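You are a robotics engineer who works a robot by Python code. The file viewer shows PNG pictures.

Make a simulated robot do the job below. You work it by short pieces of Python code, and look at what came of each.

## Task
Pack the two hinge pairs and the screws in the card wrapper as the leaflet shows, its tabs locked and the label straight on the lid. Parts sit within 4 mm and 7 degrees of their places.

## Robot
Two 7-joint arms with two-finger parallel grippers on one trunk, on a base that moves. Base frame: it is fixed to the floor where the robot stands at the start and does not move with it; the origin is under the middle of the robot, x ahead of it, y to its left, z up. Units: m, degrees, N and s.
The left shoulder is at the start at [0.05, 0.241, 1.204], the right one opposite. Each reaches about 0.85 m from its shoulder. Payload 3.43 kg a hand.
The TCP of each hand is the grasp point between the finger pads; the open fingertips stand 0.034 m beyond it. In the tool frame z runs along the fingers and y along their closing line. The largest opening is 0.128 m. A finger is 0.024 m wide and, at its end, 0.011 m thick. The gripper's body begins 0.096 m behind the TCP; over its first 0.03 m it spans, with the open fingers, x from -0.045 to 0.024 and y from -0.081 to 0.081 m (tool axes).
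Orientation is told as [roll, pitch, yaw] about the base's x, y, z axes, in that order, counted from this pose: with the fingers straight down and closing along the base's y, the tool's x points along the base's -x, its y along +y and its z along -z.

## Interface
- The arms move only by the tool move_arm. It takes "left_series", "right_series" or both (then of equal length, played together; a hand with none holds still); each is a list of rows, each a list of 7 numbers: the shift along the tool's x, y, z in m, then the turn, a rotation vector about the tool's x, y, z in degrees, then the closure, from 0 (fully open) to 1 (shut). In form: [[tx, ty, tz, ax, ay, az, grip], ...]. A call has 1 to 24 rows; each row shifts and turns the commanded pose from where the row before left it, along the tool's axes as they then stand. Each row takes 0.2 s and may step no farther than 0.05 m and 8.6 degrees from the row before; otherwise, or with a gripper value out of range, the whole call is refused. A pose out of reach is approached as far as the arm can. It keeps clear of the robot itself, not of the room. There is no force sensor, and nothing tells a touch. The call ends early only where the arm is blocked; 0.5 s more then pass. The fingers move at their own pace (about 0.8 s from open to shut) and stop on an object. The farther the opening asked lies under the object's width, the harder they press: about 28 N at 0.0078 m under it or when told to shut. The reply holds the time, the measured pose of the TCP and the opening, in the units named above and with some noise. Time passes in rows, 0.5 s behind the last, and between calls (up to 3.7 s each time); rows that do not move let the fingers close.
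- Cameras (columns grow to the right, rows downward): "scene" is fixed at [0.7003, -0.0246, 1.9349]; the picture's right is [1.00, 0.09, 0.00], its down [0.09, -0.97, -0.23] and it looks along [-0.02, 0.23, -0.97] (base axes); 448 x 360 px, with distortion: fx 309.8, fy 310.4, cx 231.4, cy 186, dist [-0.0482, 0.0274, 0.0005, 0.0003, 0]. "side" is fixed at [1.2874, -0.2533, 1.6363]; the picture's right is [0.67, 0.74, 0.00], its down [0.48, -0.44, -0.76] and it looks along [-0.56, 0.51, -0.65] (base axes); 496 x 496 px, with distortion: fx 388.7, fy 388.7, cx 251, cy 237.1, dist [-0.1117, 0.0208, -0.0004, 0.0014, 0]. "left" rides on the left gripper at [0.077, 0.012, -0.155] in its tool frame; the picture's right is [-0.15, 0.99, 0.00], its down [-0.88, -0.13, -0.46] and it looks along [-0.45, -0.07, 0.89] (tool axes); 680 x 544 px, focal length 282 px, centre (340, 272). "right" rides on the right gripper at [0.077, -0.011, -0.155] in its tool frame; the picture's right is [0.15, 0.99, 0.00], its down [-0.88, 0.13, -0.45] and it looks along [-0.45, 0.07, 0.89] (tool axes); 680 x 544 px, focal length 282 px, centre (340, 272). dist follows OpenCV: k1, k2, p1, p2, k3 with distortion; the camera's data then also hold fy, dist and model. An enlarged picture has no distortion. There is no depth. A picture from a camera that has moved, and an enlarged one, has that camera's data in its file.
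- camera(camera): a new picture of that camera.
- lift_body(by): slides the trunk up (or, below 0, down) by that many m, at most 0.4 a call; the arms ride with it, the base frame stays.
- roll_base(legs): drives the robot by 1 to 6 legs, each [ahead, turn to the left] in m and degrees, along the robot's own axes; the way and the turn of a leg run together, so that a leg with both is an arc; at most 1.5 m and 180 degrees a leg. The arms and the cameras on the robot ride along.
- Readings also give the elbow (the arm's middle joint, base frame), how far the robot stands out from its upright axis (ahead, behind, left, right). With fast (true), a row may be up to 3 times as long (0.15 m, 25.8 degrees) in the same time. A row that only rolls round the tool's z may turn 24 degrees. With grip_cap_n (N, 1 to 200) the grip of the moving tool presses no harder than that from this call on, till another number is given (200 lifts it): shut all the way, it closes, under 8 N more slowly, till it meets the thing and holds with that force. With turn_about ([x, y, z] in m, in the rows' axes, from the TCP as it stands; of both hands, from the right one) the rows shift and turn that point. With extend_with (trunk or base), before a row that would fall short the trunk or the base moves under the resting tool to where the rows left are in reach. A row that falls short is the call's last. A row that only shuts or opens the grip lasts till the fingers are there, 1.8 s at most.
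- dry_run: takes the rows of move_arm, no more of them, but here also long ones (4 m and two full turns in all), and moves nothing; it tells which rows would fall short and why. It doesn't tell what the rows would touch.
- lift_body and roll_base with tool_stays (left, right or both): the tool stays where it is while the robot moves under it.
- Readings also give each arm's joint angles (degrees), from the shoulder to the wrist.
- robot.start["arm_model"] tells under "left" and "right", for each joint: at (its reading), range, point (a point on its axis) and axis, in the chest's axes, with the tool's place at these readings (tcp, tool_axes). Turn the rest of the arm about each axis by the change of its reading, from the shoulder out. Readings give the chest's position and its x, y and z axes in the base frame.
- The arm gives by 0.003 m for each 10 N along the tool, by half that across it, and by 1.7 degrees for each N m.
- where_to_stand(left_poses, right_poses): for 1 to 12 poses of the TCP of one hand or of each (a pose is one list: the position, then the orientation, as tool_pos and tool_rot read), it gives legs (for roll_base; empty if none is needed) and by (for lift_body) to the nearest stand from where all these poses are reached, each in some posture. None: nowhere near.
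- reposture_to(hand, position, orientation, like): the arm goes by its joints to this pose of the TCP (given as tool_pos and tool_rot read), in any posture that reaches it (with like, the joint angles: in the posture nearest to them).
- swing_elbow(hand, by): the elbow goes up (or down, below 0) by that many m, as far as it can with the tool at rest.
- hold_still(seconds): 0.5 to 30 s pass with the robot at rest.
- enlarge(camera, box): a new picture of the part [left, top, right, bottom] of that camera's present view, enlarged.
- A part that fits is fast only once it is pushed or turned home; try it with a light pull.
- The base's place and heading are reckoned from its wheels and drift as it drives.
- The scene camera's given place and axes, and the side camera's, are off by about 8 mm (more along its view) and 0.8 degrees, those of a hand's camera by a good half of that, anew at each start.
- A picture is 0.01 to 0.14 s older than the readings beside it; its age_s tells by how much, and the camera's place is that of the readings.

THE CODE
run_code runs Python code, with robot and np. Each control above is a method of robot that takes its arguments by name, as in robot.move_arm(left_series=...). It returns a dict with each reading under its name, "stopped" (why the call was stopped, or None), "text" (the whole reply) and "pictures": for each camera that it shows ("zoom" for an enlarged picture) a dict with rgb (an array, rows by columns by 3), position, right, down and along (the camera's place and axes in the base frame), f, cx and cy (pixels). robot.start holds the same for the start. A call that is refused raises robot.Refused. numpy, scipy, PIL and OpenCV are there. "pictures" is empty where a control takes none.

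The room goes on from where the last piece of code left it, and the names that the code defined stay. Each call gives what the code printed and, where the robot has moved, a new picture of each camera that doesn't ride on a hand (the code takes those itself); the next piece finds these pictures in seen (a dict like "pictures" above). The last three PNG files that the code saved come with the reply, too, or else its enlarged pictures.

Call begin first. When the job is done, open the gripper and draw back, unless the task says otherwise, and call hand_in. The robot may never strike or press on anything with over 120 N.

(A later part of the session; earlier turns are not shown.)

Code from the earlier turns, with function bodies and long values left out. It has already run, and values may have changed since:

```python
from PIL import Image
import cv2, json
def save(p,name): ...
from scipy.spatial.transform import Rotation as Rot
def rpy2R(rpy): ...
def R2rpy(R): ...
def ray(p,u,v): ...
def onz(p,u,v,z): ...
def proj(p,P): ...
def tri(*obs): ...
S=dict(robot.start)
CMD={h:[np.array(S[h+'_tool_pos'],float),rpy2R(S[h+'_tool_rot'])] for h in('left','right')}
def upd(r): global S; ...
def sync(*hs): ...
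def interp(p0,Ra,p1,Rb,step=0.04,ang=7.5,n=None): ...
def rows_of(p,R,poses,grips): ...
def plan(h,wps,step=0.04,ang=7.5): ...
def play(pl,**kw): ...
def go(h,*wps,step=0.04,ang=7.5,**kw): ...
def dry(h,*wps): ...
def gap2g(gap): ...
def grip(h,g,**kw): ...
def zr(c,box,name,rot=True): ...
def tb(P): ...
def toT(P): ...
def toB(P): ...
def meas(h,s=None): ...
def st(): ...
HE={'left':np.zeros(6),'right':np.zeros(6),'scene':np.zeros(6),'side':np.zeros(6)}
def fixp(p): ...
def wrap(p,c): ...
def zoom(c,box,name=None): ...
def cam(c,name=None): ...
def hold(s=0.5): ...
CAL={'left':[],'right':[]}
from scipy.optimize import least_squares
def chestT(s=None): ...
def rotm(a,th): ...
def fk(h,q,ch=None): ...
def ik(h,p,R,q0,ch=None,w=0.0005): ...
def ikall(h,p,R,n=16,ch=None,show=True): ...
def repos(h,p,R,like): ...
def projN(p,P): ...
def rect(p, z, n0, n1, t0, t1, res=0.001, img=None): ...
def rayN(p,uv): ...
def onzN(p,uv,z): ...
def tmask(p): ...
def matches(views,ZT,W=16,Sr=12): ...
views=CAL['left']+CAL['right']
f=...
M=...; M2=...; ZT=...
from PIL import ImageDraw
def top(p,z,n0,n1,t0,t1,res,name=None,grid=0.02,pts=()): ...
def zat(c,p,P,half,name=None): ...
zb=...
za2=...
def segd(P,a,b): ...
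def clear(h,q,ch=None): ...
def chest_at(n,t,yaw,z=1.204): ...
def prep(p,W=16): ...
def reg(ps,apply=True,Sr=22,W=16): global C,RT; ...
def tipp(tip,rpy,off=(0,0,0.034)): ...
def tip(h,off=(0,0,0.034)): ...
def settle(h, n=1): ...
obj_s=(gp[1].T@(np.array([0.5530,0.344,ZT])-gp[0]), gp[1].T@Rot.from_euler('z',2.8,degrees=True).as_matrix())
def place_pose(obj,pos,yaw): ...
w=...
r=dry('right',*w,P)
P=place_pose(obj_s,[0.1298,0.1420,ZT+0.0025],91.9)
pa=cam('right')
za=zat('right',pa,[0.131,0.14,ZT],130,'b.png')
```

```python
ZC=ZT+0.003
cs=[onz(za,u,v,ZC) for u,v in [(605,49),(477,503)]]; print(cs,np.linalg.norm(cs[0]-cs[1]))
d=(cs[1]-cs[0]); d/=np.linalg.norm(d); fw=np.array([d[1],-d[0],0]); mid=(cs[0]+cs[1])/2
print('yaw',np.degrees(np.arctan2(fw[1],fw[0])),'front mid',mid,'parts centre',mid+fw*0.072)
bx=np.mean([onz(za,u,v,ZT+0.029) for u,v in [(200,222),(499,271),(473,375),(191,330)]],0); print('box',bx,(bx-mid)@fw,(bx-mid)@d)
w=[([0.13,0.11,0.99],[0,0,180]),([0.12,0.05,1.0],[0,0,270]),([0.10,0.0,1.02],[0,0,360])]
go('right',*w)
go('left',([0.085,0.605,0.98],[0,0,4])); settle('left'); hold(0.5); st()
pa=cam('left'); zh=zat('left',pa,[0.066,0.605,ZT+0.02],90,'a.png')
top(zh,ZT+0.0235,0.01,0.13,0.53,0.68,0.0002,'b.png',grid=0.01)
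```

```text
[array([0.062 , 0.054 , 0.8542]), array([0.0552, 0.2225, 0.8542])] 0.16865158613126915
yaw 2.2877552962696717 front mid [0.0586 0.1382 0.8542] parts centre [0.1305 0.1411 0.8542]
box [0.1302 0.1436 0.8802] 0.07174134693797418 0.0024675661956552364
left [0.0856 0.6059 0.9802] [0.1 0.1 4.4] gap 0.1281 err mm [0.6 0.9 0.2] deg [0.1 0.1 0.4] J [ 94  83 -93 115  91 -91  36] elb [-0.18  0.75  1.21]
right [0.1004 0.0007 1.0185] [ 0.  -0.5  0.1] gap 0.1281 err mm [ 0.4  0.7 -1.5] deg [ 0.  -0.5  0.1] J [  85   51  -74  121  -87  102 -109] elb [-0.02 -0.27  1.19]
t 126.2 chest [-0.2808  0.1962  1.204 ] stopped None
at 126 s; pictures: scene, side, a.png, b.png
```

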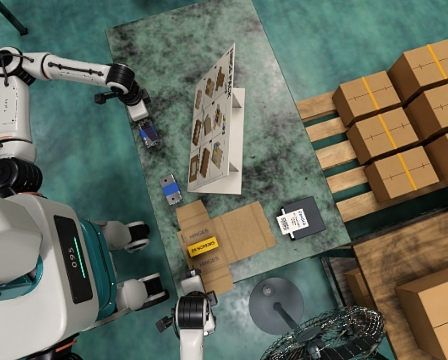

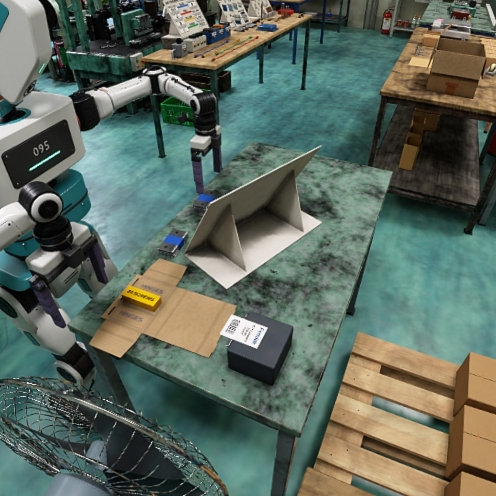

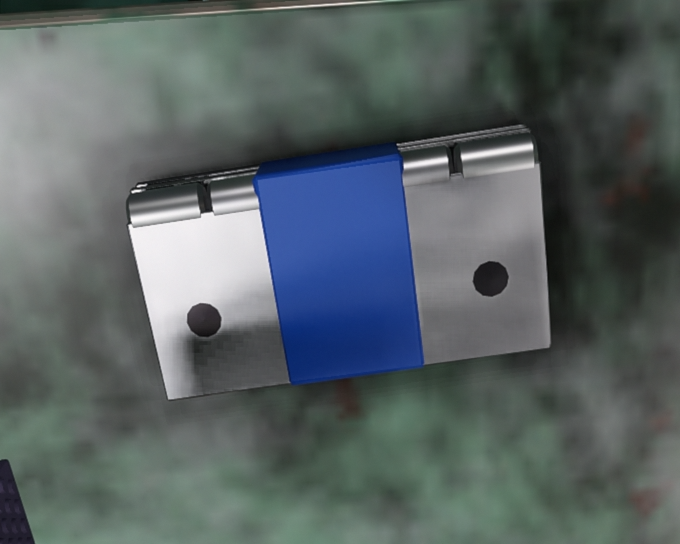

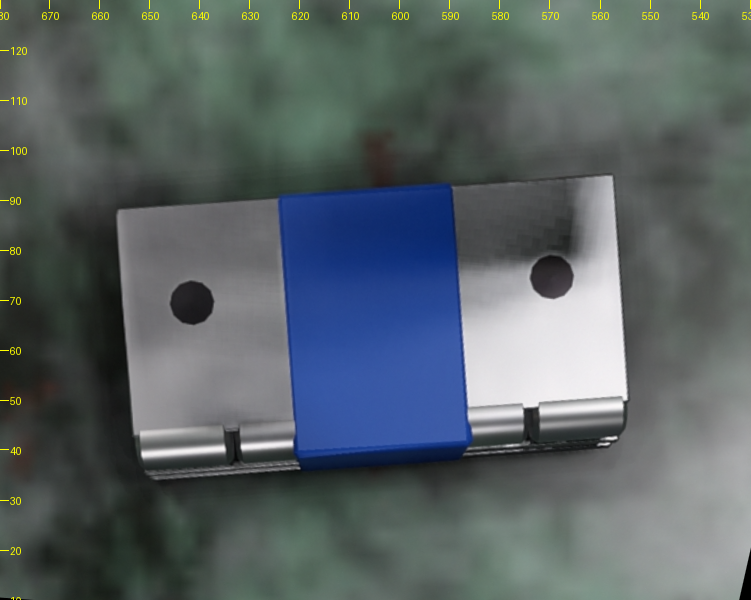

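```python
go('left',tipp([0.0663,0.6052,0.895],[0,0,4.05])); settle('left')
go('left',tipp([0.0663,0.6052,0.857],[0,0,4.05]),step=0.015); settle('left'); st()
grip('left',1.0,grip_cap_n=200); hold(0.5); st()
gp=meas('left'); zg=zoom('left',[230,170,450,346],'a.png')
top(zg,ZT+0.0235,0.01,0.13,0.53,0.68,0.0002,'b.png',grid=0.01)
```

```text
left [0.0663 0.6052 0.8912] [ 0.  -0.2  4. ] gap 0.1281 err mm [-0.   0.   0.2] deg [ 0.  -0.2 -0.1] J [ 84  85 -98 117  83 -77  36] elb [-0.19  0.75  1.2 ]
right [0.1003 0.0008 1.0186] [ 0.  -0.5  0.1] gap 0.1281 err mm [ 0.3  0.8 -1.4] deg [ 0.  -0.5  0.1] J [  85   51  -74  121  -87  102 -109] elb [-0.02 -0.27  1.19]
t 130.5 chest [-0.281   0.1963  1.204 ] stopped None
left [0.0664 0.6054 0.8912] [ 0.  -0.1  4. ] gap 0.0995 err mm [0.1 0.2 0.2] deg [ 0.  -0.1 -0.1] J [ 84  85 -98 117  83 -77  36] elb [-0.19  0.75  1.19]
right [0.1004 0.0007 1.0185] [ 0.  -0.5  0.1] gap 0.1281 err mm [ 0.4  0.7 -1.5] deg [ 0.  -0.5  0.1] J [  85   51  -74  121  -87  102 -109] elb [-0.02 -0.27  1.19]
t 132.3 chest [-0.2808  0.1962  1.204 ] stopped None
at 132 s; pictures: scene, side, a.png, b.png
```

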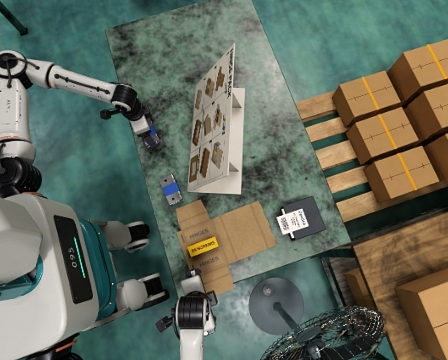

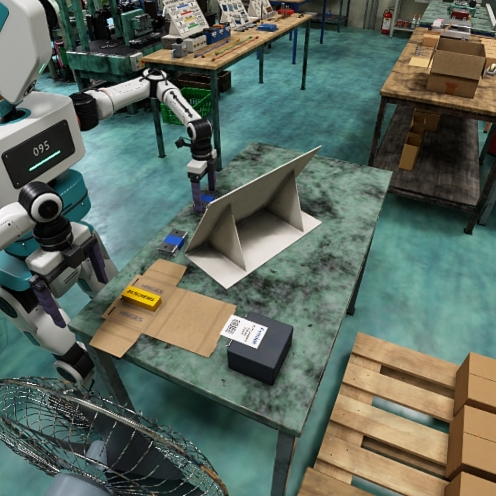

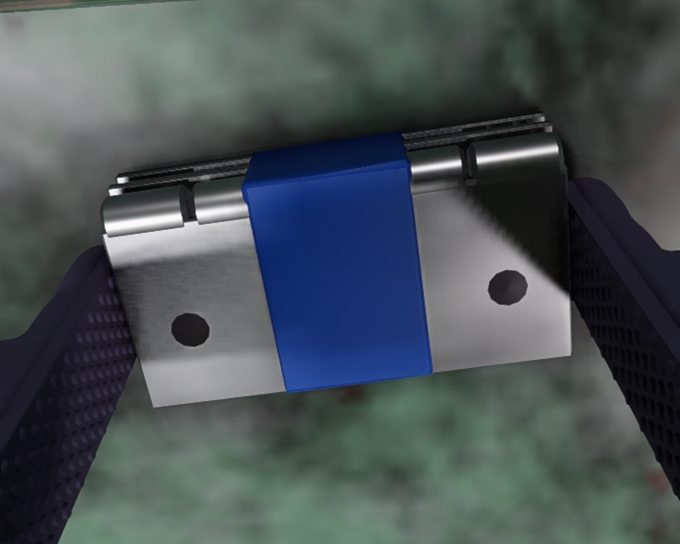

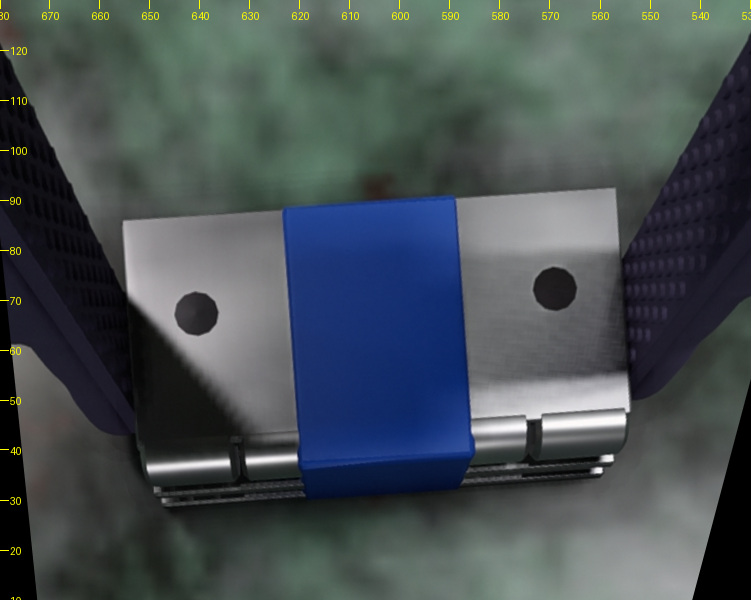

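```python
MOUNT={}
for h in('left','right'):
    r=robot.camera(camera=h); p=wrap(r['pictures'][h],h); print(r.keys())
    a,R=meas(h); MOUNT[h]=(R.T@(p['raw'][0]-a),R.T@p['raw'][1]); print(MOUNT[h])
def intool(p):
    q=dict(p); q['raw']=MOUNT[p['cam']]; return fixp(q)
zf1=zoom('right',[215,205,285,261],'a.png'); zf2=zoom('right',[405,235,475,291],'b.png')
def ony(p,u,v,y):
    o,d=ray(p,u,v); return o+d*(y-o[1])/d[1]
q=intool(zb); print(ony(q,287,258,-0.064),ony(q,325,381,-0.064))
```

```text
dict_keys(['stopped', 'text', 'taken', 'pictures'])
(array([ 0.0779,  0.011 , -0.1555]), array([[-0.1467, -0.8806, -0.4507],
       [ 0.9892, -0.1307, -0.0666],
       [-0.0002, -0.4556,  0.8902]]))
dict_keys(['stopped', 'text', 'taken', 'pictures'])
(array([ 0.0777, -0.0115, -0.1548]), array([[ 0.1477, -0.8807, -0.4501],
       [ 0.989 ,  0.1317,  0.0669],
       [ 0.0004, -0.4551,  0.8905]]))
[ 0.0144 -0.064   0.029 ] [-0.0077 -0.064   0.0283]
at 132 s; pictures: a.png, b.png
```

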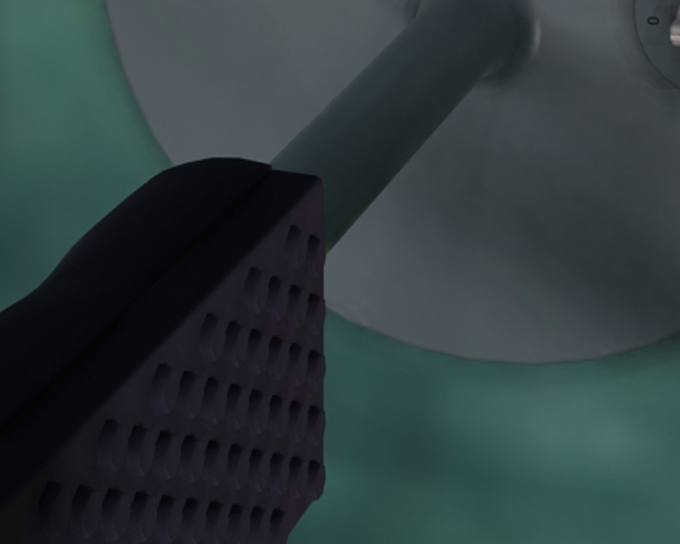

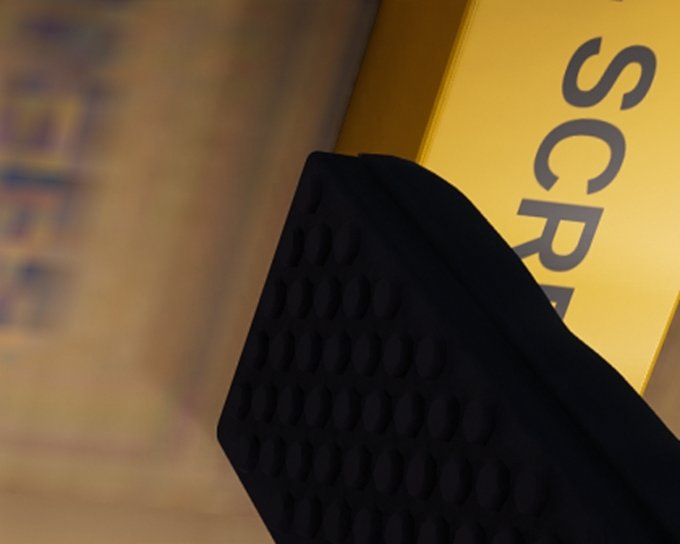

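```python
zaL=za2  # placeholder
def full_uv(pz,u,v,f,cx=340,cy=272):
    return np.array([cx+f*(u-pz['cx'])/pz['f'],cy+f*(v-pz['cy'])/pz['f']])
fR=CAL['right'][0]['f']; fL=CAL['left'][0]['f']; print(fR,fL)
FT={'right':[full_uv(zf1,323,177,fR),full_uv(zf1,322,492,fR),full_uv(zf2,312,151,fR),full_uv(zf2,216,433,fR)],
    'left':[full_uv(zb,287,258,fL),full_uv(zb,325,381,fL)]}
print(FT)
for h in FT:
    q=intool(CAL[h][0])
    for uv,y in zip(FT[h],[-.064,-.064,.064,.064]): print(h,ony(q,*uv,y))
im=CAL['left'][0]['rgb'][210:266,415:485]; Image.fromarray(im).resize((700,560),Image.BICUBIC).save('a.png')
im=CAL['left'][1]['rgb'][210:266,415:485]; Image.fromarray(im).resize((700,560),Image.BICUBIC).save('b.png')
```

```text
281.5 281.5
{'right': [array([248.2361, 223.2095]), array([248.1331, 255.6404]), array([437.1279, 250.5441]), array([427.2442, 279.5775])], 'left': [array([251.2852, 251.9007]), array([259.6691, 279.0381])]}
right [ 0.0097 -0.064   0.0306]
right [-0.0143 -0.064   0.0304]
right [0.0128 0.064  0.0231]
right [-0.0098  0.064   0.0236]
left [ 0.0144 -0.064   0.029 ]
left [-0.0077 -0.064   0.0283]
at 132 s; pictures: a.png, b.png
```

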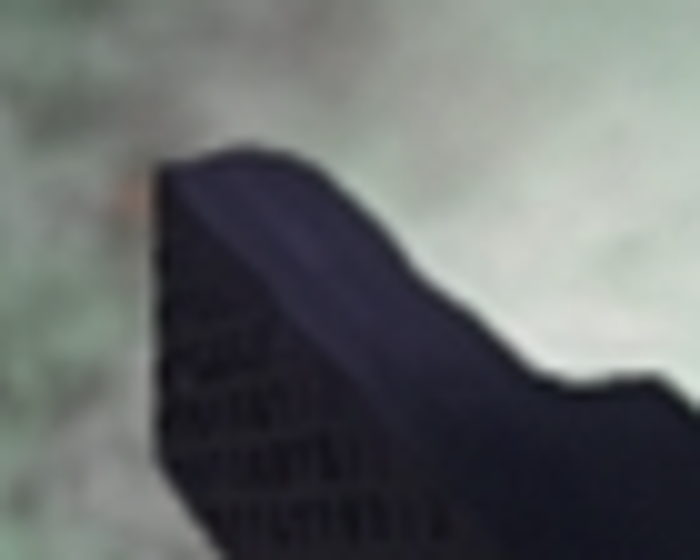

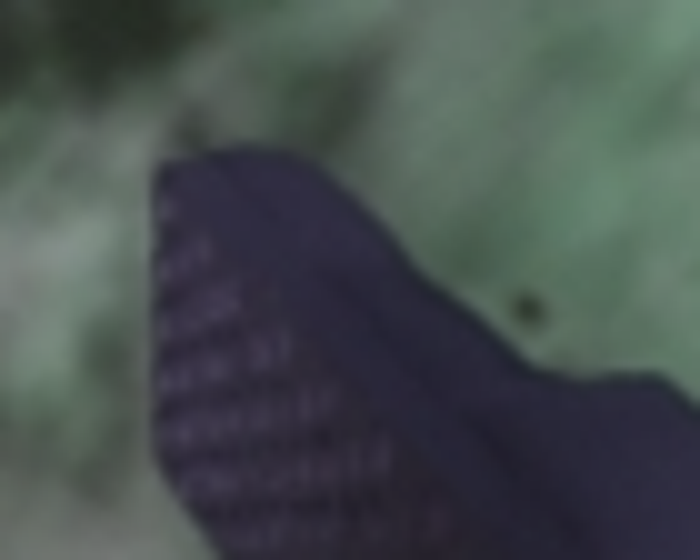

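```python
FT['left']+= [np.array([430.6,226.0]),np.array([430.6,255.8])]
# mounts averaged from fresh readings
acc={h:[] for h in('left','right')}
for i in range(4):
    hold(0.5)
    for h in acc:
        p=cam(h); a,R=meas(h); acc[h].append((R.T@(p['raw'][0]-a),R.T@p['raw'][1]))
for h in acc:
    MOUNT[h]=(np.mean([x[0] for x in acc[h]],0),Rot.from_matrix([x[1] for x in acc[h]]).mean().as_matrix()); print(MOUNT[h][0],np.std([x[0] for x in acc[h]],0))
HE0={k:v.copy() for k,v in HE.items()}; ZT0=ZT
Mo=M; M=M2
def f2(x):
    r=f(x[:13]); out=[r]
    for h in FT:
        q=intool(CAL[h][0])
        P=np.array([[x[13],-.064,x[14]],[-x[13],-.064,x[14]],[x[13],.064,x[14]],[-x[13],.064,x[14]]])
        out.append((projN(q,P)-np.array(FT[h])).ravel()*3)
    return np.concatenate(out)
s2=least_squares(f2,np.r_[HE['left'],HE['right'],ZT,0.012,0.03],loss='soft_l1',f_scale=1.0,x_scale=0.001); r=f2(s2.x)
print(s2.x, np.sqrt(np.mean(r[:-28]**2)), r[-16:]/3)
print(HE0)
```

```text
[ 0.0779  0.011  -0.1555] [0. 0. 0.]
[ 0.0778 -0.0115 -0.1548] [0. 0. 0.]
[-0.0008 -0.0054 -0.0045 -0.0098 -0.0007  0.0009  0.0029  0.0005  0.0038  0.0006 -0.0151 -0.0062  0.8513  0.0118  0.0295] 0.5372165764042446 [-0.5368 -1.3771 -0.3748 -1.713  -2.6663 -1.404  -2.4156 -0.8008  1.0001  2.5324  1.619   3.2749  0.3295  3.2261  0.3522  3.8179]
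{'left': array([-0.0014, -0.0062, -0.0045, -0.012 ,  0.0009,  0.0013]), 'right': array([ 0.0034,  0.0014,  0.0034,  0.0019, -0.0163, -0.0079]), 'scene': array([0., 0., 0., 0., 0., 0.]), 'side': array([0., 0., 0., 0., 0., 0.])}
at 134 s; pictures: scene, side
```

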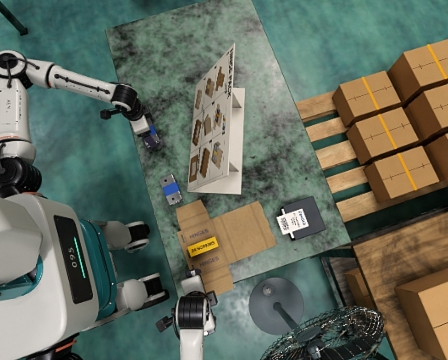

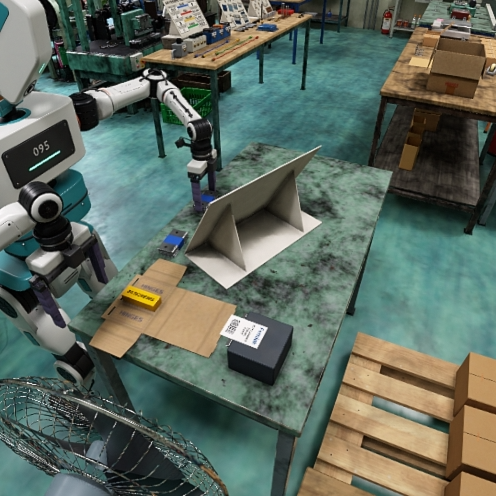

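```python
def f3(x,wt):
    r=f(x[:13]); r=np.sign(r)*np.sqrt(2*(np.sqrt(1+r*r)-1)); out=[r]
    for h in FT:
        q=intool(CAL[h][0])
        P=np.array([[x[13],-.064,x[14]],[-x[13],-.064,x[14]],[x[13],.064,x[14]],[-x[13],.064,x[14]]])
        out.append((projN(q,P)-np.array(FT[h])).ravel()*wt)
    return np.concatenate(out)
for wt in (3,10):
    s3=least_squares(f3,s2.x,args=(wt,),x_scale=0.001); r=f3(s3.x,wt)
    print(s3.x, np.sqrt(np.mean(r[:-28]**2)), np.round(r[-16:]/wt,1))
```

```text
[ 0.0002 -0.0025 -0.0046 -0.0028 -0.0037  0.0002  0.0016 -0.0002  0.0046 -0.0005 -0.0122 -0.0036  0.8518  0.0116  0.0293] 0.5811242937627158 [-0.2 -0.3 -0.  -1.  -1.4 -0.7 -1.1 -0.5  0.6  0.8  1.1  1.3 -0.2  1.5 -0.1  1.8]
[ 0.0008  0.0001 -0.0043  0.004  -0.0057 -0.0001  0.0008 -0.0003  0.005  -0.0007 -0.0106 -0.0023  0.8521  0.0115  0.0284] 0.6792881249700223 [-0.2  0.3  0.  -0.5 -0.2 -0.1  0.1 -0.  -0.  -0.2  0.4  0.2 -0.2  0.2  0.   0.5]
at 134 s; pictures: none, as the robot has not moved
```

```python
f(s3.x[:13]); ZT=s3.x[12]; M=Mo; REF=[prep(p) for p in views]
grip('right',1.0,grip_cap_n=10)
go('right',tipp([0.03,0.03,0.90],[0,0,0]),tipp([0.03,0.03,0.859],[0,0,0])); settle('right')
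for z in np.arange(0.857,0.8455,-0.0015):
    go('right',tipp([0.03,0.03,z],[0,0,0])); hold(0.5); t_=tip('right'); print(round(z,4),t_,S['right_finger_gap'])
    if t_[2]-z>0.0022: break
zoom('right',[290,200,400,288],'a.png')
go('right',tipp([0.03,0.03,0.90],[0,0,0]),([0.08,-0.01,1.0],[0,0,0],0))
```

```text
0.857 [0.0301 0.0308 0.8582] 0.0002
0.8555 [0.0309 0.0324 0.856 ] 0.0002
0.854 [0.03   0.0329 0.8539] 0.0002
0.8525 [0.0308 0.0307 0.8535] 0.0002
0.851 [0.0312 0.0317 0.8514] 0.0002
0.8495 [0.0303 0.0327 0.85  ] 0.0002
0.848 [0.0304 0.0327 0.8497] 0.0002
0.8465 [0.0304 0.0327 0.8497] 0.0002
at 152 s; pictures: scene, side, a.png
```

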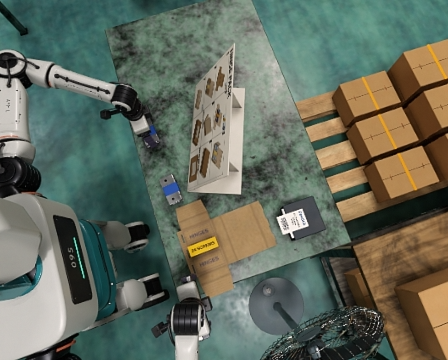

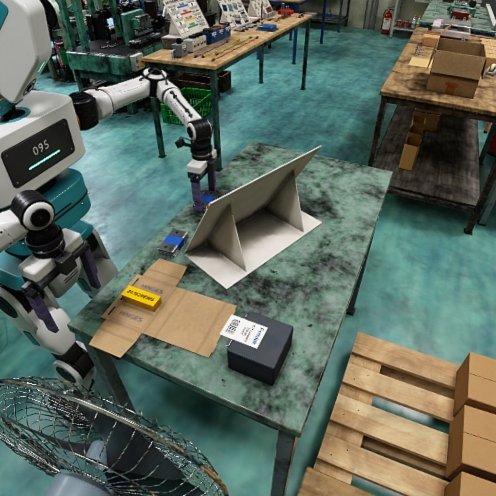

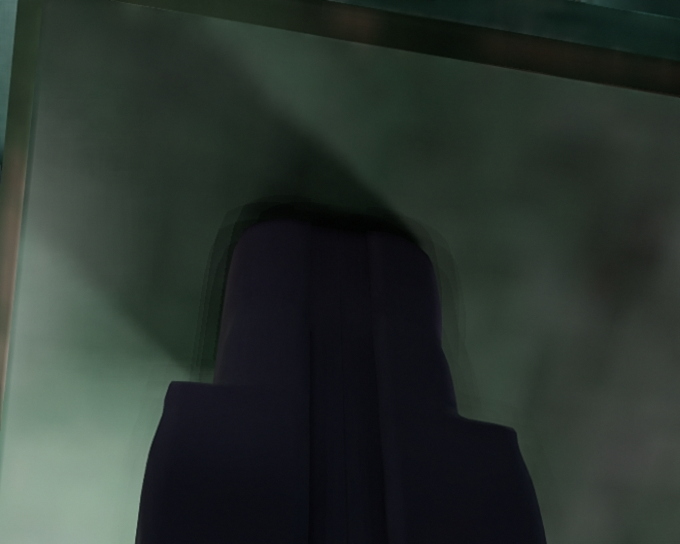

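```python
M=M2
s4=least_squares(lambda y:f3(np.r_[y[:12],0.850,y[12:]],10),np.r_[s3.x[:12],s3.x[13:]],x_scale=0.001); print(s4.x); r=f3(np.r_[s4.x[:12],0.85,s4.x[12:]],10); print(np.sqrt(np.mean(r[:-28]**2)))
ZT=0.850; ZC=ZT+0.003; M=Mo; REF=[prep(p) for p in views]
fixp(zg); fixp(zh)
X1,e1=tri((zg,191,329),(zh,204,320)); X2,e2=tri((zg,508,287),(zh,490,278)); print(X1,X2,e1,e2)
for z in (0.872,0.874,0.876):
    a,b=onz(zg,153,408,z),onz(zg,571,355,z); c,d=onz(zh,168,401,z),onz(zh,550,347,z); print(z,np.linalg.norm(a-b),(a+b)/2,np.linalg.norm(c-d),(c+d)/2)
```

```text
[ 0.0009 -0.0007 -0.0026  0.0045 -0.0057 -0.0001  0.0009 -0.0012  0.0065 -0.0007 -0.0112 -0.0031  0.0115  0.0303]
0.7040783549159159
[0.0773 0.5691 0.87  ] [0.0717 0.6422 0.871 ] [0.0002, 0.0002] [0.0001, 0.0001]
0.872 0.09995040543299222 [0.0933 0.6068 0.872 ] 0.10024104681864791 [0.0939 0.6072 0.872 ]
0.874 0.0988182717808812 [0.0921 0.6068 0.874 ] 0.09948614666652597 [0.0932 0.6073 0.874 ]
0.876 0.09768613812877007 [0.0909 0.6069 0.876 ] 0.09873124651440403 [0.0926 0.6073 0.876 ]
at 152 s; pictures: none, as the robot has not moved
```

```python
obj_b=(gp[1].T@(np.array([0.068,0.6051,ZT])-gp[0]), gp[1].T@Rot.from_euler('z',3.9,degrees=True).as_matrix())
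P=place_pose(obj_b,[0.128,0.192,ZC+0.05],-88)
w=[([0.066,0.605,0.96],None),([0.07,0.42,0.97],[0,0,-40]),([0.09,0.28,0.96],[0,0,-88]),P]
r=dry('left',*w)
if 'every row' in r['text']:
    go('left',w[0],step=0.025); go('left',*w[1:]); settle('left'); hold(0.5); st()
    pa=cam('left'); za=zat('left',pa,[0.131,0.17,ZT],150,'a.png')
    top(za,ZC,0.04,0.22,0.07,0.29,0.00025,'b.png',grid=0.01)
    zg2=zoom('left',[230,170,450,346],'c.png')
```

```text
every row is in reach
left [0.1293 0.1912 0.944 ] [  0.1   0.2 -88. ] gap 0.0995 err mm [ 1.  -2.3 -0.2] deg [ 0.3 -0.1 -0.1] J [ 91  12 -95  96  90 -85  -5] elb [0.07 0.48 1.21]
right [ 0.0804 -0.0074  1.0012] [ 0.   0.1 -0. ] gap 0.1278 err mm [0.4 2.6 1.2] deg [ 0.   0.1 -0. ] J [  84   54  -76  126  -87  100 -108] elb [-0.03 -0.28  1.19]
t 158.4 chest [-0.2811  0.1964  1.2032] stopped None
at 158 s; pictures: scene, side, a.png, b.png, c.png
```

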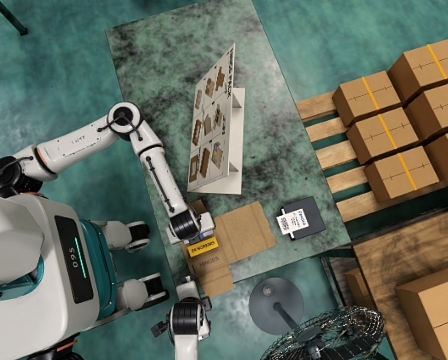

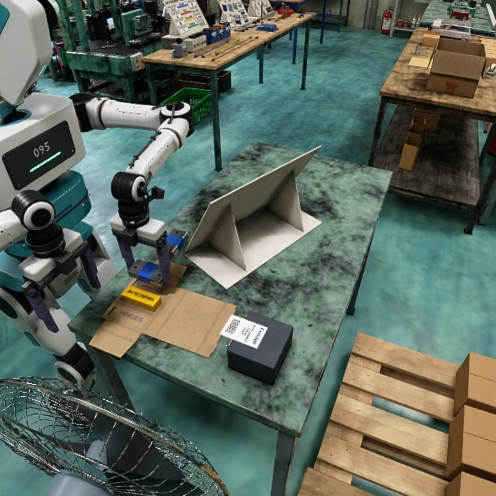

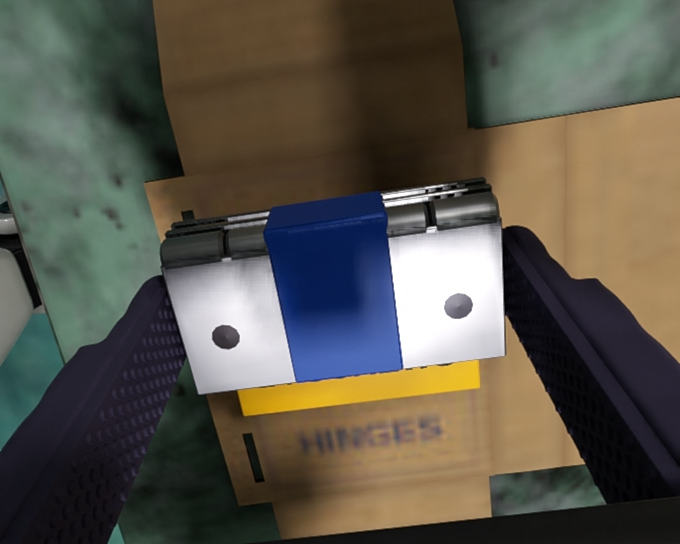

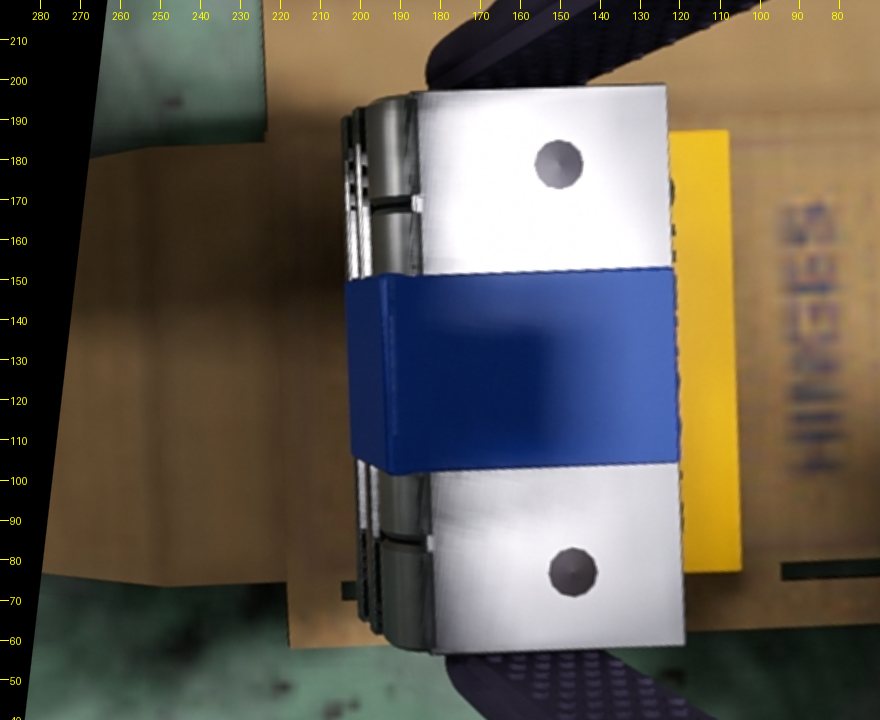

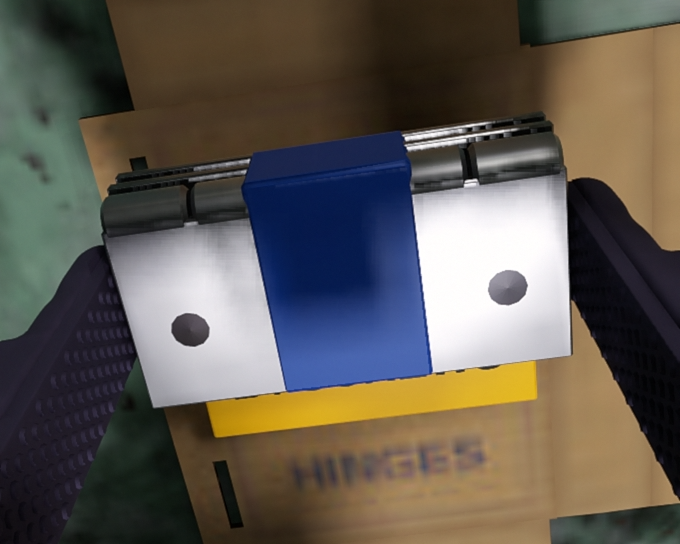

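```python
def rectW(p,z,pose,a0,a1,b0,b1,res):
    # pose = (n,t,yaw) of wrapper frame (origin: middle of front edge; a ahead, b left)
    A,B=np.meshgrid(np.arange(a1,a0,-res),np.arange(b1,b0,-res),indexing='ij'); c,s=np.cos(np.radians(pose[2])),np.sin(np.radians(pose[2]))
    P=np.stack([pose[0]+c*A-s*B,pose[1]+s*A+c*B,np.full_like(A,z)],-1); uv=projN(p,P).astype(np.float32)
    return cv2.remap(p['rgb'],uv[...,0]-0.5,uv[...,1]-0.5,cv2.INTER_LINEAR)
def topW(p,z,pose,a0,a1,b0,b1,res,name,grid=0.01,polys=(),gain=1):
    I=Image.fromarray(np.clip(rectW(p,z,pose,a0,a1,b0,b1,res)*float(gain),0,255).astype(np.uint8)); d=ImageDraw.Draw(I)
    for n in np.arange(np.ceil(a0/grid)*grid,a1,grid):
        y=(a1-n)/res; d.line([(0,y),(8,y)],fill=(255,255,0)); d.text((10,y-5),'%d'%round(n*1000),fill=(255,255,0))
    for t in np.arange(np.ceil(b0/grid)*grid,b1,grid):
        x=(b1-t)/res; d.line([(x,0),(x,8)],fill=(255,255,0)); d.text((x-8,10),'%d'%round(t*1000),fill=(255,255,0))
    for poly in polys:
        q=[((b1-a[1])/res,(a1-a[0])/res) for a in poly]; d.line(q+[q[0]],fill=(255,0,0))
    I.save(name)
def wpose(p,uvL,uvR,z=None):
    a,b=onz(p,*uvL,z or ZC),onz(p,*uvR,z or ZC); d=a-b
    print('width',np.linalg.norm(d)); m=(a+b)/2
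    return np.array([m[0],m[1],np.degrees(np.arctan2(-d[0],d[1]))])
r1=CAL['right'][1]; W1=wpose(r1,(470.5,60),(273.5,32)); print(W1)
topW(r1,ZC,W1,-0.01,0.18,-0.12,0.12,0.00025,'a.png')
l5=CAL['left'][5]; W2=wpose(l5,(293,202),(325,325)); print(W2)
topW(l5,ZC,W2,-0.01,0.18,-0.12,0.12,0.00025,'b.png')
print(wpose(za,(145,183),(239,505)))
```

```text
width 0.16739135968418206
[0.0601 0.1362 2.0647]
width 0.16633784653499806
[0.0627 0.1357 2.2609]
width 0.16609841496003866
[0.0619 0.1346 2.3516]
at 158 s; pictures: a.png, b.png
```

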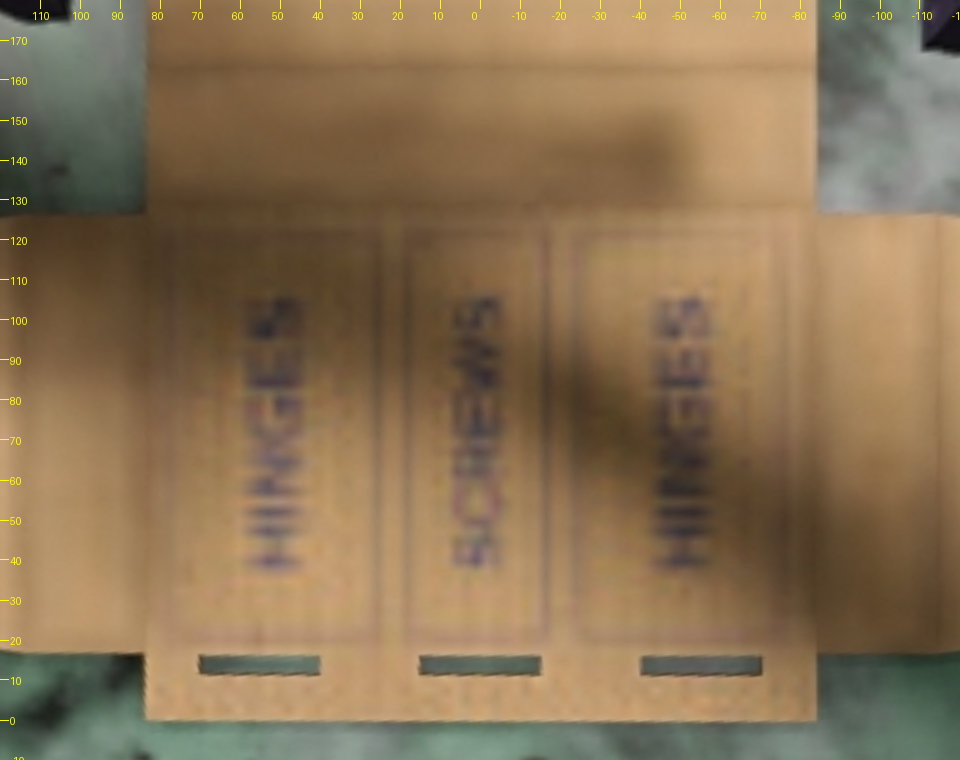

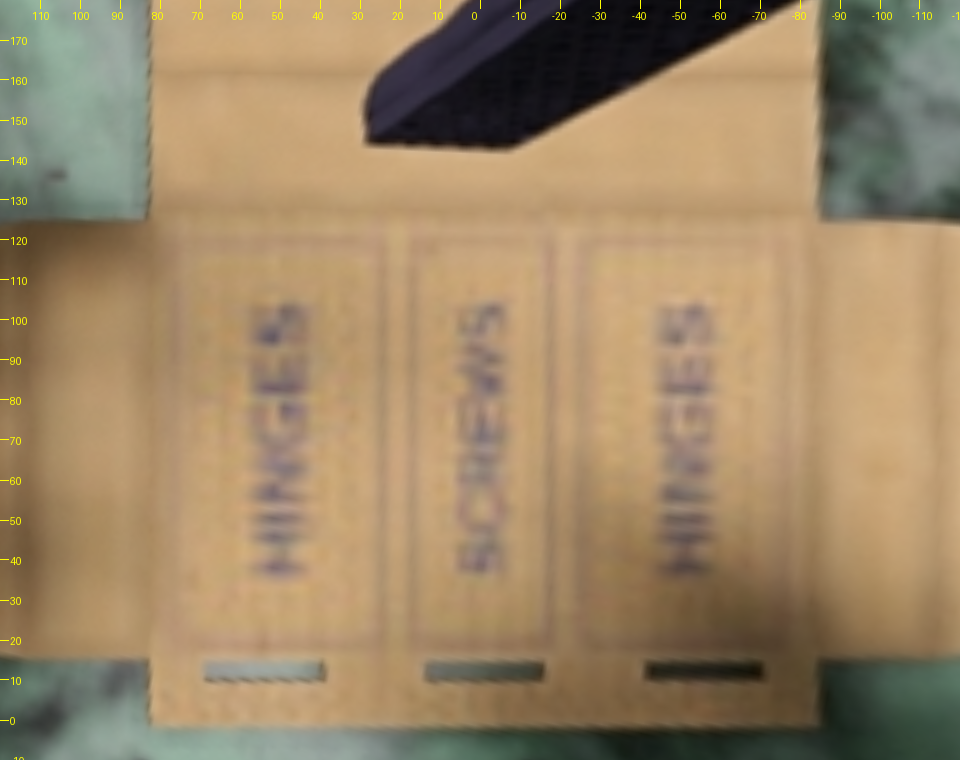

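```python
def W2T(W,a,b,z):
    c,s=np.cos(np.radians(W[2])),np.sin(np.radians(W[2])); return np.array([W[0]+c*a-s*b,W[1]+s*a+c*b,z])
def T2W(W,P):
    c,s=np.cos(np.radians(W[2])),np.sin(np.radians(W[2])); d=np.array(P[:2])-W[:2]; return np.array([c*d[0]+s*d[1],-s*d[0]+c*d[1],P[2]])
WL=np.array([0.0616,0.1345,2.3])
P=place_pose(obj_b,W2T(WL,0.0708,0.051,ZC+0.032),WL[2]-90); go('left',P,step=0.01); settle('left')
P=place_pose(obj_b,W2T(WL,0.0708,0.051,ZC+0.004),WL[2]-90); go('left',P,step=0.01); settle('left'); hold(0.5); st()
pa=cam('left'); za=zat('left',pa,[0.131,0.17,ZT],170,'a.png')
topW(za,ZC,WL,-0.01,0.15,-0.09,0.12,0.00025,'b.png',gain=1.3)
p_,R_=meas('left'); print('hinge in wrapper frame',T2W(WL,p_+R_@obj_b[0]))
```

```text
left [0.1307 0.1894 0.8987] [  0.6   0.1 -87.6] gap 0.0995 err mm [ 0.1 -0.4  0.5] deg [ 0.2 -0.6  0. ] J [ 87  11 -98  95  85 -81  -4] elb [0.07 0.48 1.18]
right [ 0.0803 -0.0075  1.0012] [ 0.   0.1 -0. ] gap 0.1278 err mm [0.3 2.5 1.2] deg [ 0.   0.1 -0. ] J [  84   54  -76  126  -87  100 -108] elb [-0.03 -0.28  1.19]
t 163.4 chest [-0.2812  0.1964  1.2032] stopped None
hinge in wrapper frame [0.0713 0.0507 0.8575]
at 163 s; pictures: scene, side, a.png, b.png
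```

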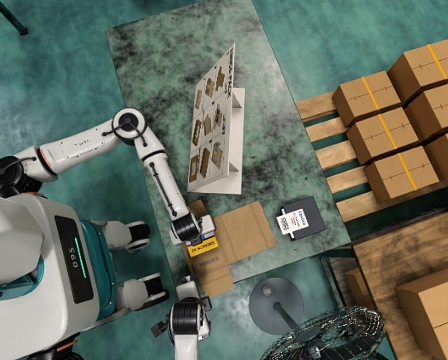

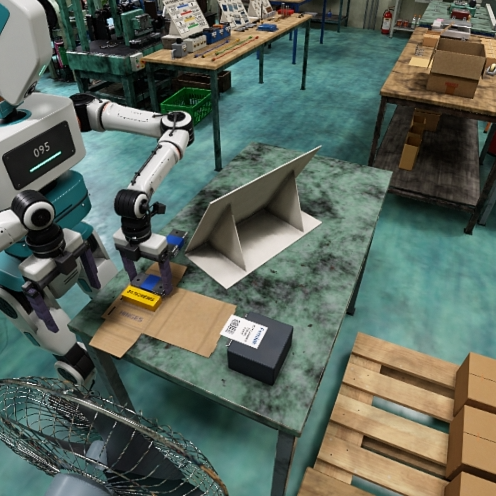

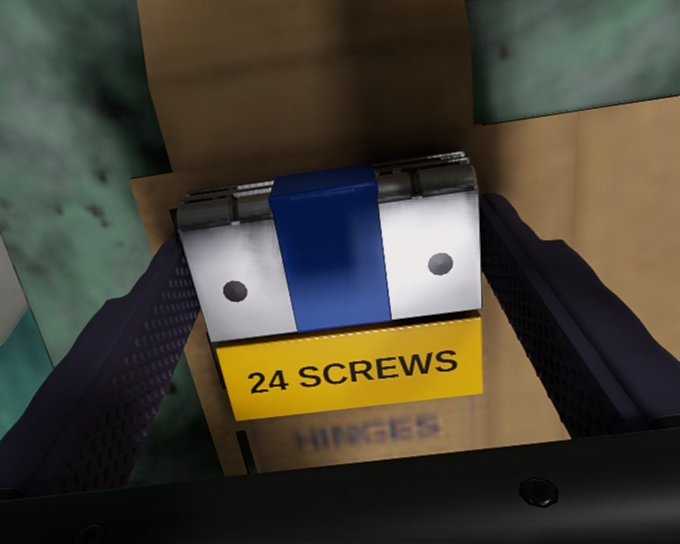

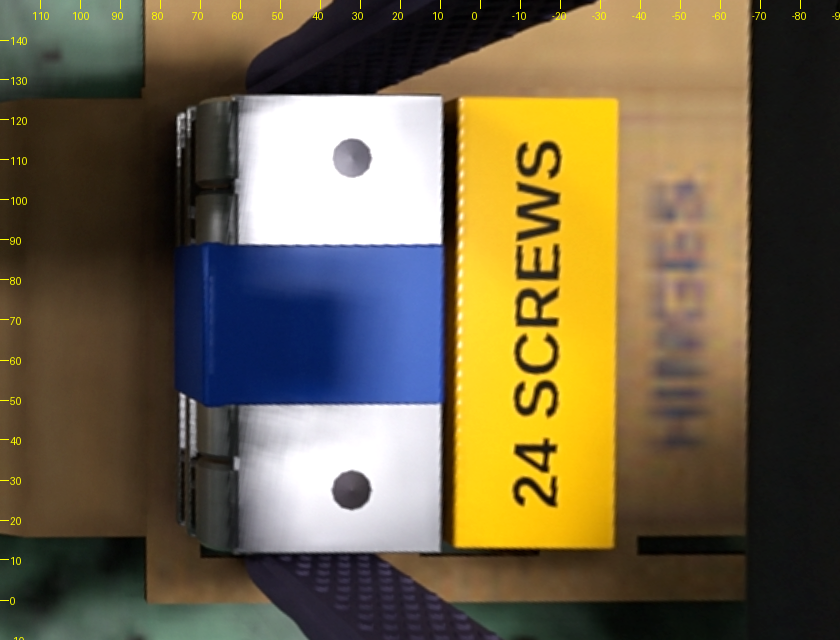

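```python
P=place_pose(obj_b,W2T(WL,0.0706,0.0505,ZC-0.0012),WL[2]-90); go('left',P,step=0.003); hold(0.5)
p_,R_=meas('left'); print('hinge in wrapper frame',T2W(WL,p_+R_@obj_b[0]))
grip('left',gap2g(0.116)); hold(0.5)
go('left',(P[0]+[0,0,0.03],None),step=0.015)
go('left',([0.125,0.075,0.98],[0,0,-88],0)); hold(0.5); st()
pa=cam('left'); za=zat('left',pa,[0.131,0.14,ZT],150,'a.png'); print(T2W(WL,za['position']))
topW(za,ZC,WL,-0.01,0.15,-0.1,0.1,0.00025,'b.png',gain=1.2)
```

```text
hinge in wrapper frame [0.069  0.05   0.8539]
left [0.1254 0.0805 0.9747] [  0.6  -2.1 -89.3] gap 0.1276 err mm [ 0.4  5.5 -5.3] deg [-2.1 -0.6 -1.3] J [ 92  -6 -91  78  92 -87  -5] elb [0.07 0.39 1.22]
right [ 0.0801 -0.014   1.0031] [ 2.7 -0.4  0.1] gap 0.1247 err mm [ 0.1 -4.   3.1] deg [ 2.7 -0.4  0.1] J [  83   58  -75  126  -87   97 -111] elb [-0.05 -0.29  1.19]
t 168.9 chest [-0.2819  0.1951  1.2063] stopped None
[0.0751 0.0278 1.1296]
at 169 s; pictures: scene, side, a.png, b.png
```

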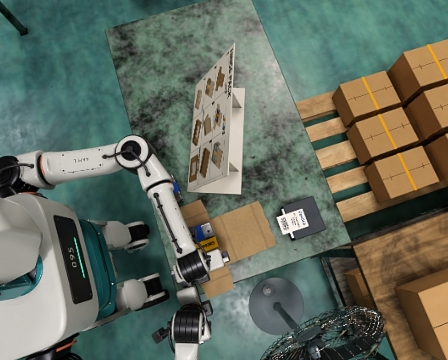

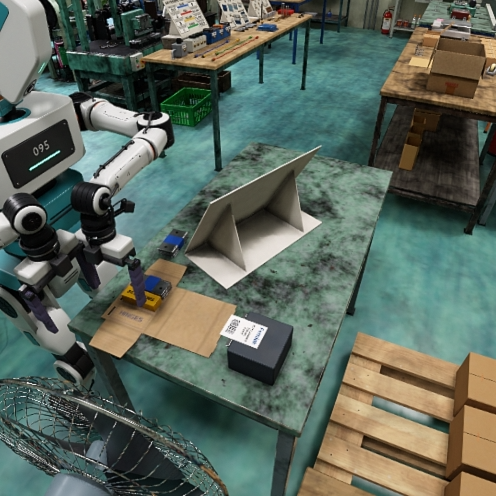

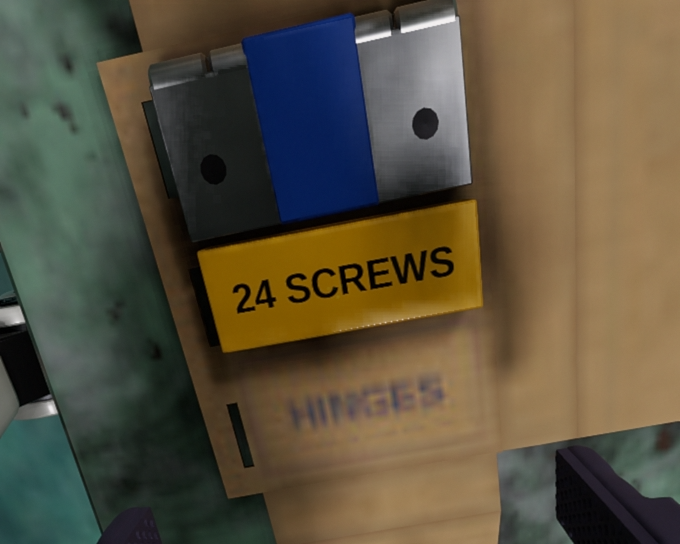

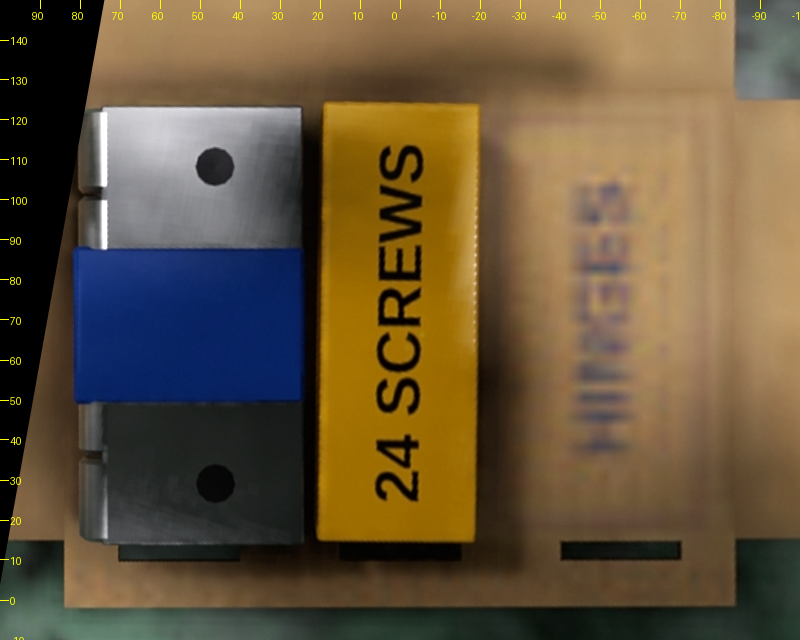

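```python
go('left',([0.128,0.16,0.98],None)); st()
go('right',([0.03,-0.12,1.0],[0,0,0])); hold(0.5); st()
pa=cam('left'); za=zat('left',pa,[0.131,0.14,ZT],130,'a.png'); print(T2W(WL,za['position']))
topW(za,ZC,WL,-0.01,0.15,-0.1,0.1,0.00025,'b.png',gain=1.2)
```

```text
left [0.1252 0.1592 0.979 ] [  0.5  -0.2 -88. ] gap 0.1276 err mm [-2.8 -0.8 -1. ] deg [-0.2 -0.5 -0. ] J [ 94   7 -92  92  93 -88  -4] elb [0.07 0.46 1.22]
right [ 0.0797 -0.0087  1.0016] [ 0.  0. -0.] gap 0.1279 err mm [-0.3  1.3  1.6] deg [ 0.  0. -0.] J [  84   54  -76  126  -88  100 -108] elb [-0.03 -0.28  1.19]
t 169.9 chest [-0.2823  0.1948  1.2029] stopped None
left [0.1251 0.159  0.9787] [  0.3   0.  -88. ] gap 0.1276 err mm [-2.9 -1.  -1.3] deg [ 0.  -0.3 -0. ] J [ 94   7 -92  92  93 -88  -4] elb [0.07 0.45 1.22]
right [ 0.031  -0.1171  1.0005] [ 0.  0. -0.] gap 0.1279 err mm [1.  2.9 0.5] deg [ 0.  0. -0.] J [  80   81  -72  135  -85   97 -125] elb [-0.16 -0.35  1.2 ]
t 171.6 chest [-0.2822  0.1949  1.2029] stopped None
[0.0764 0.1011 1.1352]
at 172 s; pictures: scene, side, a.png, b.png
```

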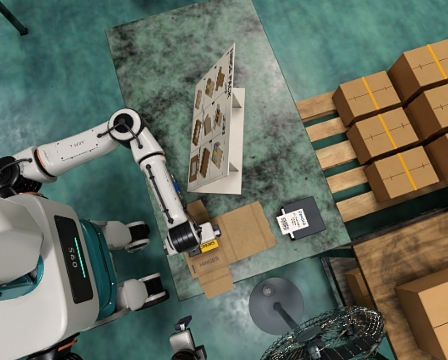

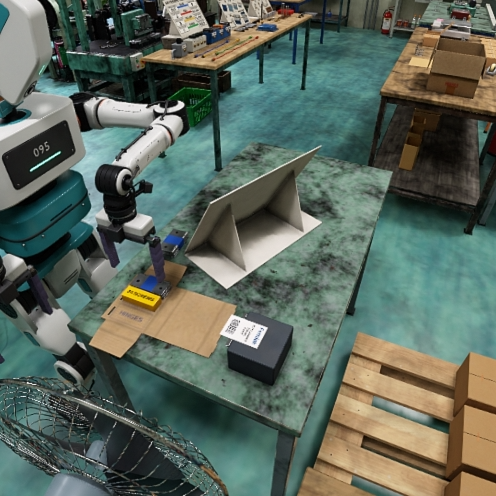

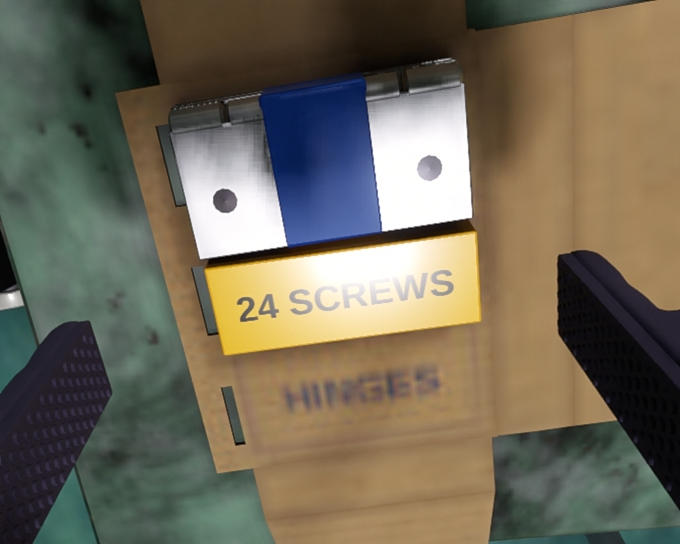

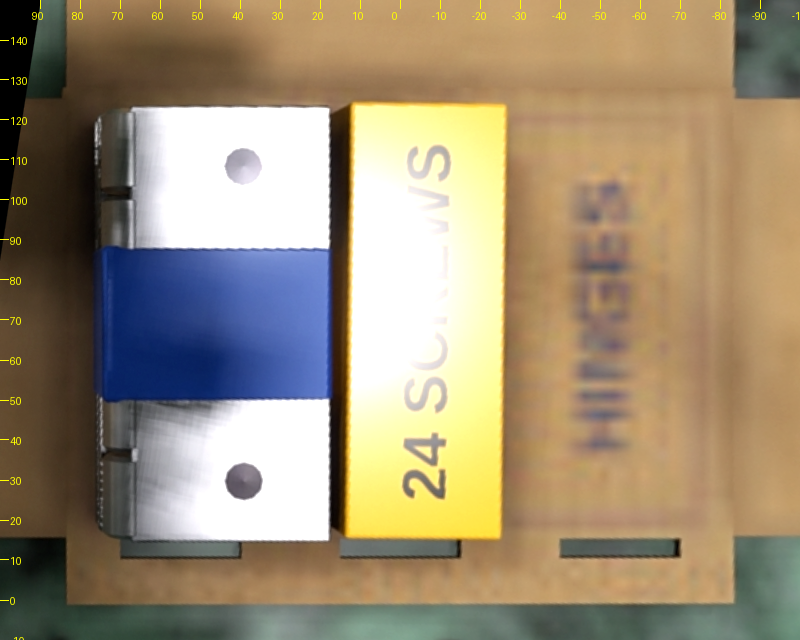

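```python
def fine(h,P,tol=0.0007,n=4):
    # aim so that the reading meets the wanted pose
    go(h,P,step=0.015)
    for i in range(n):
        hold(0.5); p,R=meas(h); e=P[0]-p; er=Rot.from_matrix(P[1]@R.T).as_rotvec()
        if np.linalg.norm(e)<tol and np.linalg.norm(er)<0.006: break
        go(h,(CMD[h][0]+0.8*e,Rot.from_rotvec(0.8*er).as_matrix()@CMD[h][1]))
    return np.round((meas(h)[0]-P[0])*1000,1)
Rw=[0,0,WL[2]-90]
go('left',(*tipp(W2T(WL,0.0703,0.001,0.90),Rw),gap2g(0.118)))
print(fine('left',tipp(W2T(WL,0.0703,0.001,0.860),Rw)))
grip('left',1.0,grip_cap_n=20); hold(0.5); p0=meas('left')[0]; print(S['left_finger_gap'])
R_=CMD['left'][1]; dv=W2T(WL,0,-0.003,0)-W2T(WL,0,0,0)
go('left',(CMD['left'][0]+[0,0,0.004],None))
print(fine('left',(p0+dv+[0,0,0.002],meas('left')[1]),tol=0.0005))
go('left',(CMD['left'][0]+[0,0,-0.0025],None)); hold(0.5); print((meas('left')[0]-p0)*1000)
grip('left',gap2g(0.116)); hold(0.5)
go('left',(CMD['left'][0]+[0,0,0.03],None),step=0.015)
go('left',([0.125,0.07,0.98],[0,0,-88],0)); hold(0.5); st()
pa=cam('left'); za=zat('left',pa,[0.131,0.14,ZT],160,'a.png'); print(T2W(WL,za['position']))
topW(za,ZC,WL,-0.01,0.15,-0.1,0.1,0.00025,'b.png',gain=1.2)
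```

```text
[0.2 1.3 0.3]
0.0996
[ 0.2 -0.1  0.1]
[-0.5097 -3.1607 -0.1   ]
left [0.1204 0.0682 0.9806] [  0.3  -0.2 -88. ] gap 0.1275 err mm [-4.6 -1.8  0.6] deg [-0.2 -0.3 -0. ] J [ 92 -10 -91  74  92 -89  -4] elb [0.07 0.36 1.22]
right [ 0.0308 -0.1174  1.0005] [ 0.  0. -0.] gap 0.1279 err mm [0.8 2.6 0.5] deg [ 0.  0. -0.] J [  80   81  -73  135  -86   96 -126] elb [-0.16 -0.34  1.2 ]
t 188.2 chest [-0.2813  0.195   1.2083] stopped None
[0.0691 0.0108 1.1375]
at 188 s; pictures: scene, side, a.png, b.png
```

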